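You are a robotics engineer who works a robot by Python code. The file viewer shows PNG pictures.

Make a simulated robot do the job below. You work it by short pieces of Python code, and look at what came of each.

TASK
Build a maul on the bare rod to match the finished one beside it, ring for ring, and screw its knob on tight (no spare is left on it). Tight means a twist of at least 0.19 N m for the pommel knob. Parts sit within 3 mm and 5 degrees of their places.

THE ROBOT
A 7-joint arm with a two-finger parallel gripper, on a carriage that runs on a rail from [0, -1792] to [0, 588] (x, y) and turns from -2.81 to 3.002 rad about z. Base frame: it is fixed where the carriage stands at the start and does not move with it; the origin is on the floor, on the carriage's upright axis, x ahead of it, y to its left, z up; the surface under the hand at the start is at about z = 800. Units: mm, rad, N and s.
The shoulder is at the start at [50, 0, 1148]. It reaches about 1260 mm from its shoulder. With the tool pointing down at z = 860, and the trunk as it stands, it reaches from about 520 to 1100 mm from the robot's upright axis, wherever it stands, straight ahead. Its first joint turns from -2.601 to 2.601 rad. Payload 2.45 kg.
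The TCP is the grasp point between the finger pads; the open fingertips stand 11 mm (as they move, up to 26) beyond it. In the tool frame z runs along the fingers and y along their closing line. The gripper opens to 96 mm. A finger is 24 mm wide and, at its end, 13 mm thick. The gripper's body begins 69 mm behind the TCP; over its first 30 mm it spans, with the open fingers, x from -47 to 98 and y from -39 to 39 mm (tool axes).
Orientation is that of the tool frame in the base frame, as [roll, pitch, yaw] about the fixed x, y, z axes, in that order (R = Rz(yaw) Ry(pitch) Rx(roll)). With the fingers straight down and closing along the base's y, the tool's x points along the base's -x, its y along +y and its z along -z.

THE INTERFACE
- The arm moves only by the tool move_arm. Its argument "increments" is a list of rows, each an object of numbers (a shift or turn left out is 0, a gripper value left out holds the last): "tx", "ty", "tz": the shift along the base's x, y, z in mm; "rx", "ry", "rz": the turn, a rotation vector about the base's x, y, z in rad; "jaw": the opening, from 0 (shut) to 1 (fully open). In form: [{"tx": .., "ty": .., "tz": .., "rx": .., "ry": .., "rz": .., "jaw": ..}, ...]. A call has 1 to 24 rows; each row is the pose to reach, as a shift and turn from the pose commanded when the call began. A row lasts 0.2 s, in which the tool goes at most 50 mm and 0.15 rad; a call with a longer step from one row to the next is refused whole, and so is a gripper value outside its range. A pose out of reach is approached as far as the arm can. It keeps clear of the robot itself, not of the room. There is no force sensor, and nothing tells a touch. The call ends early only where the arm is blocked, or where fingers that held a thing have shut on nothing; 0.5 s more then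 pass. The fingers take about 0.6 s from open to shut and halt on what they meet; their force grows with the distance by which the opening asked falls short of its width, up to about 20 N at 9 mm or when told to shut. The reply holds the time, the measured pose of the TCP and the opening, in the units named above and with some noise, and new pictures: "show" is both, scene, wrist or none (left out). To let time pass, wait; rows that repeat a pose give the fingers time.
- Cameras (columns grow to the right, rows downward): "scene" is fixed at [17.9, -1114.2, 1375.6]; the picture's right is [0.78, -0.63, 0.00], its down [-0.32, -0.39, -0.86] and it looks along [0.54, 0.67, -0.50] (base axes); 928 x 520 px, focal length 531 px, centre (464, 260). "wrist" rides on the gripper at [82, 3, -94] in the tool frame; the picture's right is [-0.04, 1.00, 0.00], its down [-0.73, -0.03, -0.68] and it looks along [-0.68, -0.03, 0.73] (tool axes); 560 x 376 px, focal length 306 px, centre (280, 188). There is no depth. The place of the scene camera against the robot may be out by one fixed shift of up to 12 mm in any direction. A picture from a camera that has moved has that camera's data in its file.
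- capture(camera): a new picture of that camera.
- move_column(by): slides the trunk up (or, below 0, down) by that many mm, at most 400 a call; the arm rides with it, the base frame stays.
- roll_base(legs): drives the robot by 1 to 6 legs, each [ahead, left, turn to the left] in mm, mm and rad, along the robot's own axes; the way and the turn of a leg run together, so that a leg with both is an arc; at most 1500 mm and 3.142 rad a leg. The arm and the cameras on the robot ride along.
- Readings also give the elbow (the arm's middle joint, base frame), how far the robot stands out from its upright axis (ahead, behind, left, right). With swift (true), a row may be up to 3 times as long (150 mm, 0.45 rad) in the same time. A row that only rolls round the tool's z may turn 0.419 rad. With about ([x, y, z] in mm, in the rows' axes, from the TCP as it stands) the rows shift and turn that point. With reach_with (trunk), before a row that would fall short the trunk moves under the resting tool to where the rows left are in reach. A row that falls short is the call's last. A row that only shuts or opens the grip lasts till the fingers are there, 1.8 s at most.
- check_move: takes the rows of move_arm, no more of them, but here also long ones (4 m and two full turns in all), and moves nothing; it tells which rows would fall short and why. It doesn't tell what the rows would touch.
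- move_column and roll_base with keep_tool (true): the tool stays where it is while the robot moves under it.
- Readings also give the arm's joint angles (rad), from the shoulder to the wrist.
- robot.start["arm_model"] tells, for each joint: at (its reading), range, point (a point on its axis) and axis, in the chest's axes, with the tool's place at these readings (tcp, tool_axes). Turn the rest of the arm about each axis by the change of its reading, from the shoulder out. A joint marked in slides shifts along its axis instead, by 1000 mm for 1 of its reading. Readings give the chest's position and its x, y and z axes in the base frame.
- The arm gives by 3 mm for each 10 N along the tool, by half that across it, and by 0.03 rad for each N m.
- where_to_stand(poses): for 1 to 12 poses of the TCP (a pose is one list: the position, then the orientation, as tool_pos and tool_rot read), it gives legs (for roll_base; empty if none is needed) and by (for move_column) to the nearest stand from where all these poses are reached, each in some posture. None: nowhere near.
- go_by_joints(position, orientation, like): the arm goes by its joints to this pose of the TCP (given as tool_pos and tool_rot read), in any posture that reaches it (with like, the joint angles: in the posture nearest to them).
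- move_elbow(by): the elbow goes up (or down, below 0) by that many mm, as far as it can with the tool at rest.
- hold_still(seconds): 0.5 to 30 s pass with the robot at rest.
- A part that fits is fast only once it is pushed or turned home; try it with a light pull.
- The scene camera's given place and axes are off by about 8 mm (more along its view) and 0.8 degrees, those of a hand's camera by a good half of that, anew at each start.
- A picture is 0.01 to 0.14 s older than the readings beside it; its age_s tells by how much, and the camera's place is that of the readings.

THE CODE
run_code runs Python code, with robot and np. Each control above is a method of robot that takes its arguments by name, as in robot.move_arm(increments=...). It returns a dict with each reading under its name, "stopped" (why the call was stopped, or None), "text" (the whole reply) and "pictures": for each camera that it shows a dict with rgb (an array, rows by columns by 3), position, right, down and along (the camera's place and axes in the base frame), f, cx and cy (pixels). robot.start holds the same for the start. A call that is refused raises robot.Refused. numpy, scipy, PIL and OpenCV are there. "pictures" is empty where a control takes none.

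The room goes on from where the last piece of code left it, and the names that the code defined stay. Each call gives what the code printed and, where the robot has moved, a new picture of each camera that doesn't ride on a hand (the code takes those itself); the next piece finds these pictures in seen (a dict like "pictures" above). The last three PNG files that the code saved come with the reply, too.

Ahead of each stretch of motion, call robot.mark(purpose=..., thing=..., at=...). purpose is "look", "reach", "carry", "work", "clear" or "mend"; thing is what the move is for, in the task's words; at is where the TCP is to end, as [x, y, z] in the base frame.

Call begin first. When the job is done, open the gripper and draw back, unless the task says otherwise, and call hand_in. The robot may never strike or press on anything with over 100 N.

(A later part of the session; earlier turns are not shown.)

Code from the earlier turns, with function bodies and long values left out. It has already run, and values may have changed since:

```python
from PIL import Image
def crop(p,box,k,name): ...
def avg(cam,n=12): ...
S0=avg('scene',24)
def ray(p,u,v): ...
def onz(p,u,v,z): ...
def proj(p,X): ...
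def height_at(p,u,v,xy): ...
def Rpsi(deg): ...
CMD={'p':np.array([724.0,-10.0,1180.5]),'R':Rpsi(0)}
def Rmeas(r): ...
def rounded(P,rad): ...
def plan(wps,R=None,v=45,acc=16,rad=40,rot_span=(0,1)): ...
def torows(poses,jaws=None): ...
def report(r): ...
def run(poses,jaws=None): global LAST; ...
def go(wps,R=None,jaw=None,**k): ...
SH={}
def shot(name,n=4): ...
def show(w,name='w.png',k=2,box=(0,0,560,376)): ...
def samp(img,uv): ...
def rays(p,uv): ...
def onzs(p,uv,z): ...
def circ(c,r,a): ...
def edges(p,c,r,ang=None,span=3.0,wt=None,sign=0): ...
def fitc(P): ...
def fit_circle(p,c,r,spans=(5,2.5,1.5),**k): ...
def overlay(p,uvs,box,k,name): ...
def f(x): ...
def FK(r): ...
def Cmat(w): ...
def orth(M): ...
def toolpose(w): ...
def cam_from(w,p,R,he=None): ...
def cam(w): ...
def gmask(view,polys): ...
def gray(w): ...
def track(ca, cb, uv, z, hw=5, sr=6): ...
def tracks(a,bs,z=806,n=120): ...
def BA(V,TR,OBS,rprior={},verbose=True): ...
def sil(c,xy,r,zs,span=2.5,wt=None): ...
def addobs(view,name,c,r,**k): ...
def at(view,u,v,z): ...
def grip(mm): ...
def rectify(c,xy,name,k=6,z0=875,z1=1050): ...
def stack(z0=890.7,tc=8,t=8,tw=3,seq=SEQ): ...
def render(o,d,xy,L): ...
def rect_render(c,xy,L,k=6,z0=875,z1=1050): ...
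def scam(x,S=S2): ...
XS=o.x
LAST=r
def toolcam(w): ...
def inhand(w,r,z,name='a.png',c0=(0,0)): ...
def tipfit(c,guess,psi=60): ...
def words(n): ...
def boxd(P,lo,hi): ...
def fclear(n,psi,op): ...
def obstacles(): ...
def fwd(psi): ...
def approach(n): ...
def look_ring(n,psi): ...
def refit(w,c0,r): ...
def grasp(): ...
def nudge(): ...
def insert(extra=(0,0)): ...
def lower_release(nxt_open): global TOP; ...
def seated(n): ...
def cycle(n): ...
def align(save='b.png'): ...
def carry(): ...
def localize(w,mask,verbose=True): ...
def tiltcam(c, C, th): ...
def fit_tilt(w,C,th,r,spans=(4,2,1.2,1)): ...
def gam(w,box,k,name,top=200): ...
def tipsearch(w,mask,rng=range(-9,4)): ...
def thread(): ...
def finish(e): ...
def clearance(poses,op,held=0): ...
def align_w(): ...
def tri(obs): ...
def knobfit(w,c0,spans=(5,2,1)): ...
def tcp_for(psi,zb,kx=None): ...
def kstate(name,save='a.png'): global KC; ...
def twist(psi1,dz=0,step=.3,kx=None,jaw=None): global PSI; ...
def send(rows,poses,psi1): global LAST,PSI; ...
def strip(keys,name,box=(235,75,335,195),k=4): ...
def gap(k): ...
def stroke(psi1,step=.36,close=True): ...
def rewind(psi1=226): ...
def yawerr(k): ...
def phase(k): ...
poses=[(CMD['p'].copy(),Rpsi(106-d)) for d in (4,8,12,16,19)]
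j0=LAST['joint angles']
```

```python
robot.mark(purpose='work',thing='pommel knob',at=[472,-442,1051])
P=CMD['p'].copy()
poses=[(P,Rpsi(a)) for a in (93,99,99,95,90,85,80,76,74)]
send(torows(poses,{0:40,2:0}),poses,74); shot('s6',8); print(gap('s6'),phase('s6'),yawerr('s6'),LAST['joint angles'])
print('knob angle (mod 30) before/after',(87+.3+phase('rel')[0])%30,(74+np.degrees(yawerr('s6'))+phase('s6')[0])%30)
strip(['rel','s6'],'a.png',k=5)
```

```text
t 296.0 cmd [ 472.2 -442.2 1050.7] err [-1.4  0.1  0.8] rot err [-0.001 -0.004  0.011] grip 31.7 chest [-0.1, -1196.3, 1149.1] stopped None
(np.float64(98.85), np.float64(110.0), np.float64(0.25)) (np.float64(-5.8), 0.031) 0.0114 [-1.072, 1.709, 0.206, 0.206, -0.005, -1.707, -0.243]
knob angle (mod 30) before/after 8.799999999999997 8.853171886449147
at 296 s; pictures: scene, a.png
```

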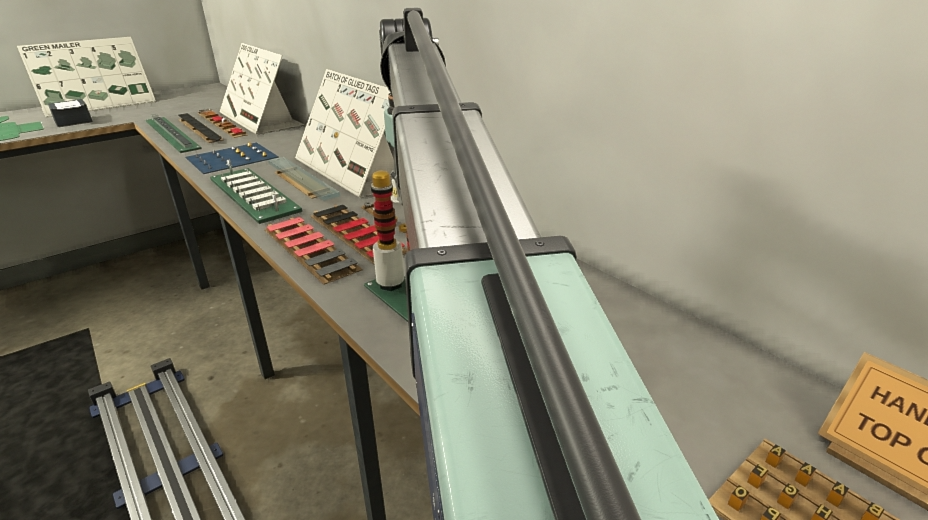

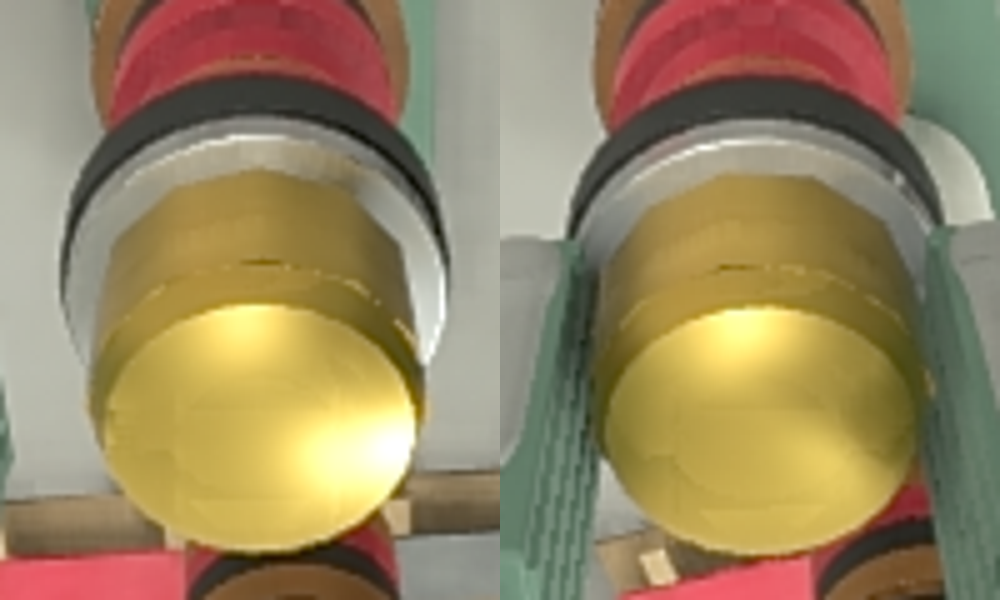

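```python
robot.mark(purpose='clear',thing='pommel knob',at=[600,-660,1100])
grip(52); shot('rel2',6); print('twist N m',(yawerr('s6')-yawerr('rel2'))/.03,LAST['joint angles'],phase('rel2'))
poses=plan([CMD['p']+[0,0,52],(600,-660,1100)],rad=22,v=42,acc=13)
run(poses,{4:96})
S4=avg('scene',16); c=scam(XS,S4)
ims=[rectify(c,(472.6,-329.7),''),rectify(c,(472.6,-440.4),'')]
Image.fromarray(np.hstack(ims)).save('a.png')
crop(S4,(350,155,470,335),6,'b.png')
d=np.abs(S4['rgbf']-S0['rgbf']).max(2); Image.fromarray(np.clip(d*4,0,255).astype(np.uint8)).save('c.png')
```

```text
t 296.6 cmd [ 472.2 -442.2 1050.7] err [-1.9 -0.1 -1.4] rot err [-0.    -0.004  0.003] grip 52.0 chest [-0.1, -1196.2, 1149.0] stopped None
twist N m 0.27 [-1.072, 1.707, 0.206, 0.206, -0.005, -1.707, -0.234] (np.float64(-4.8), 0.044)
t 299.1 cmd [ 600. -660. 1100.] err [-0.7 -1.1 -0.2] rot err [ 0.003 -0.005  0.004] grip 95.0 chest [-0.1, -1196.2, 1149.1] stopped None
at 299 s; pictures: scene, a.png, b.png, c.png
```

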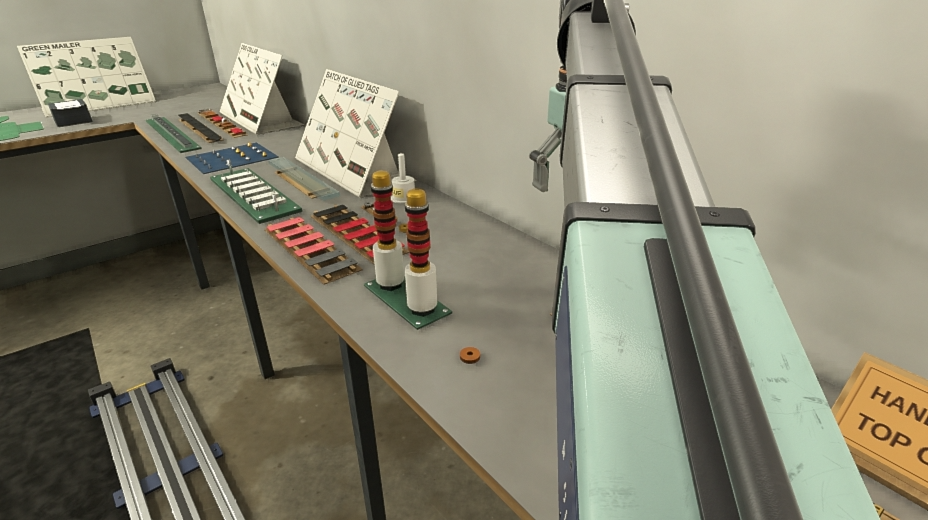

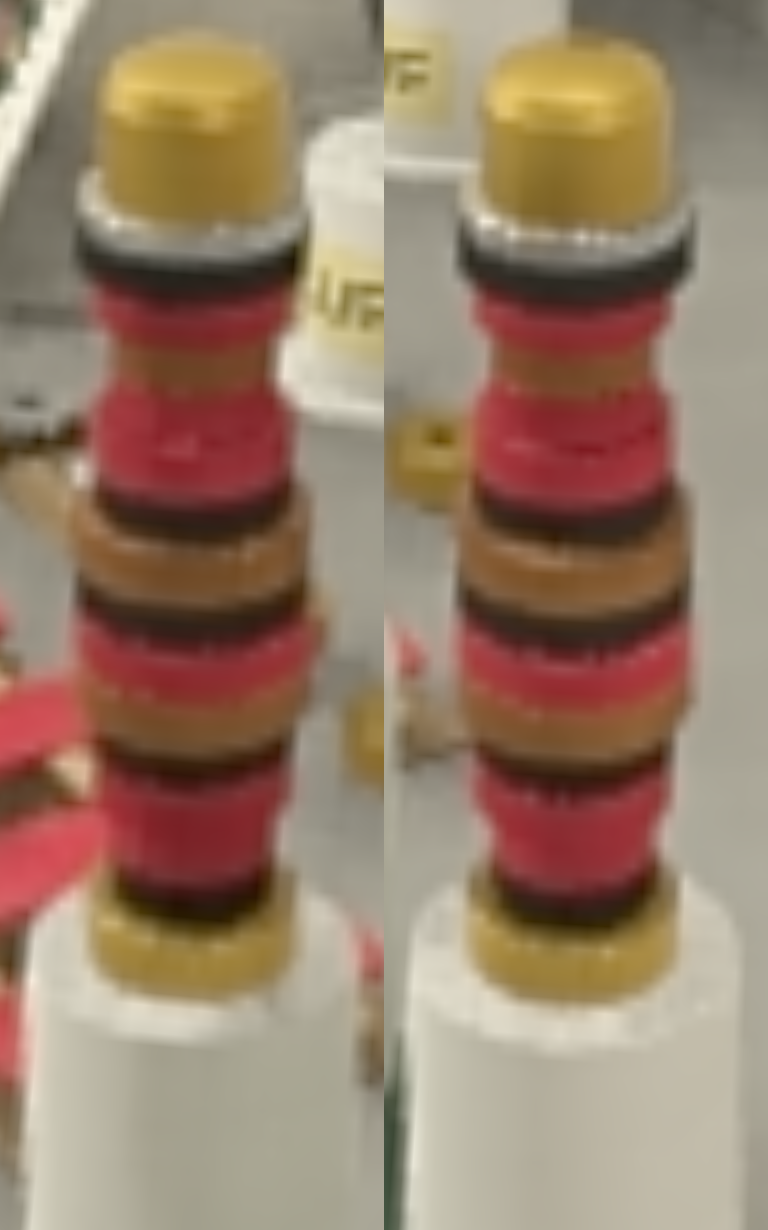

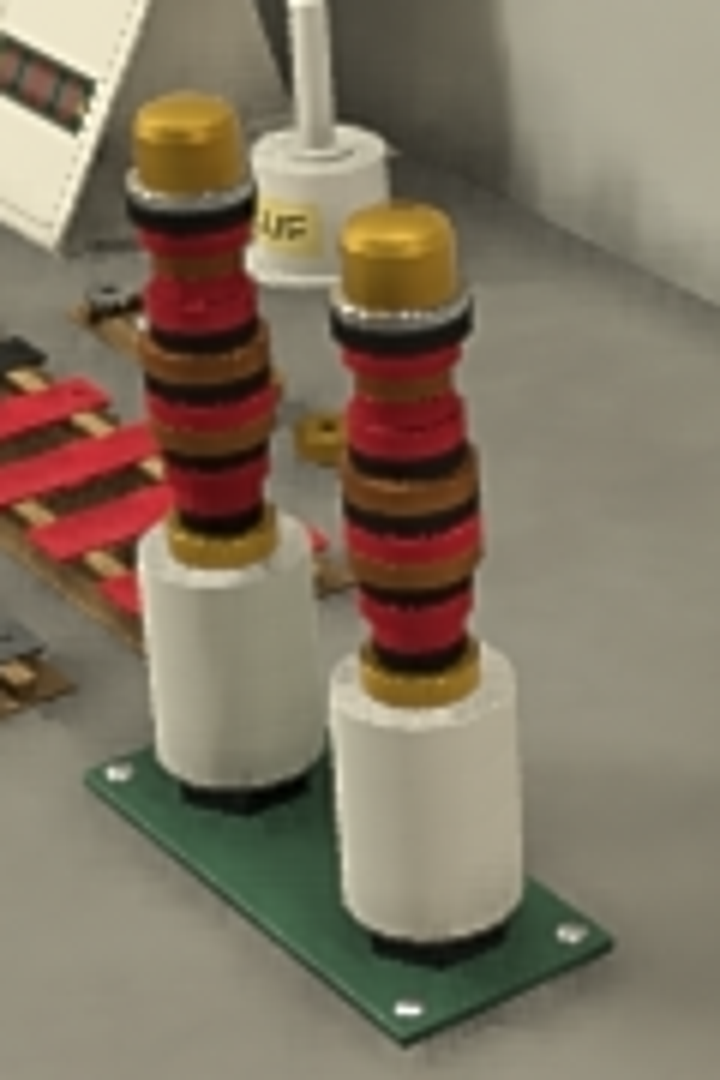

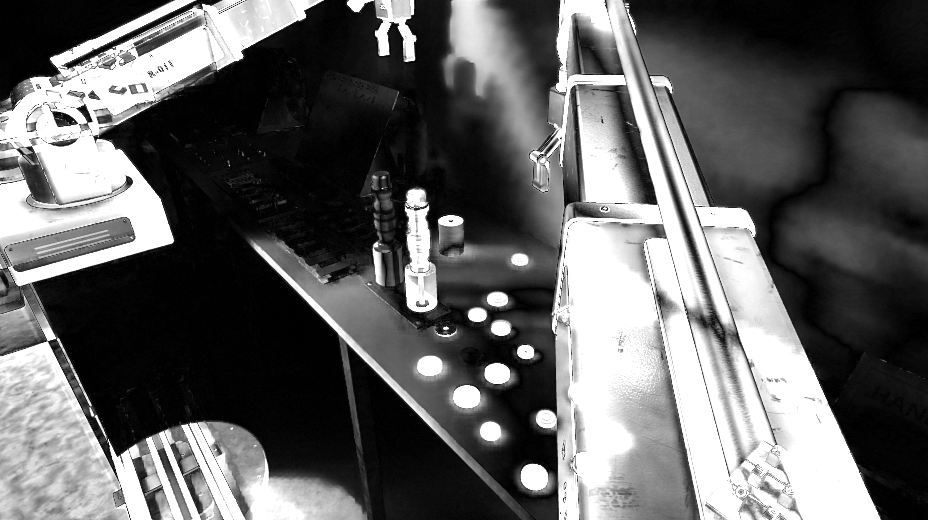

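Request:
hand_in()

```text
Handed in.
```

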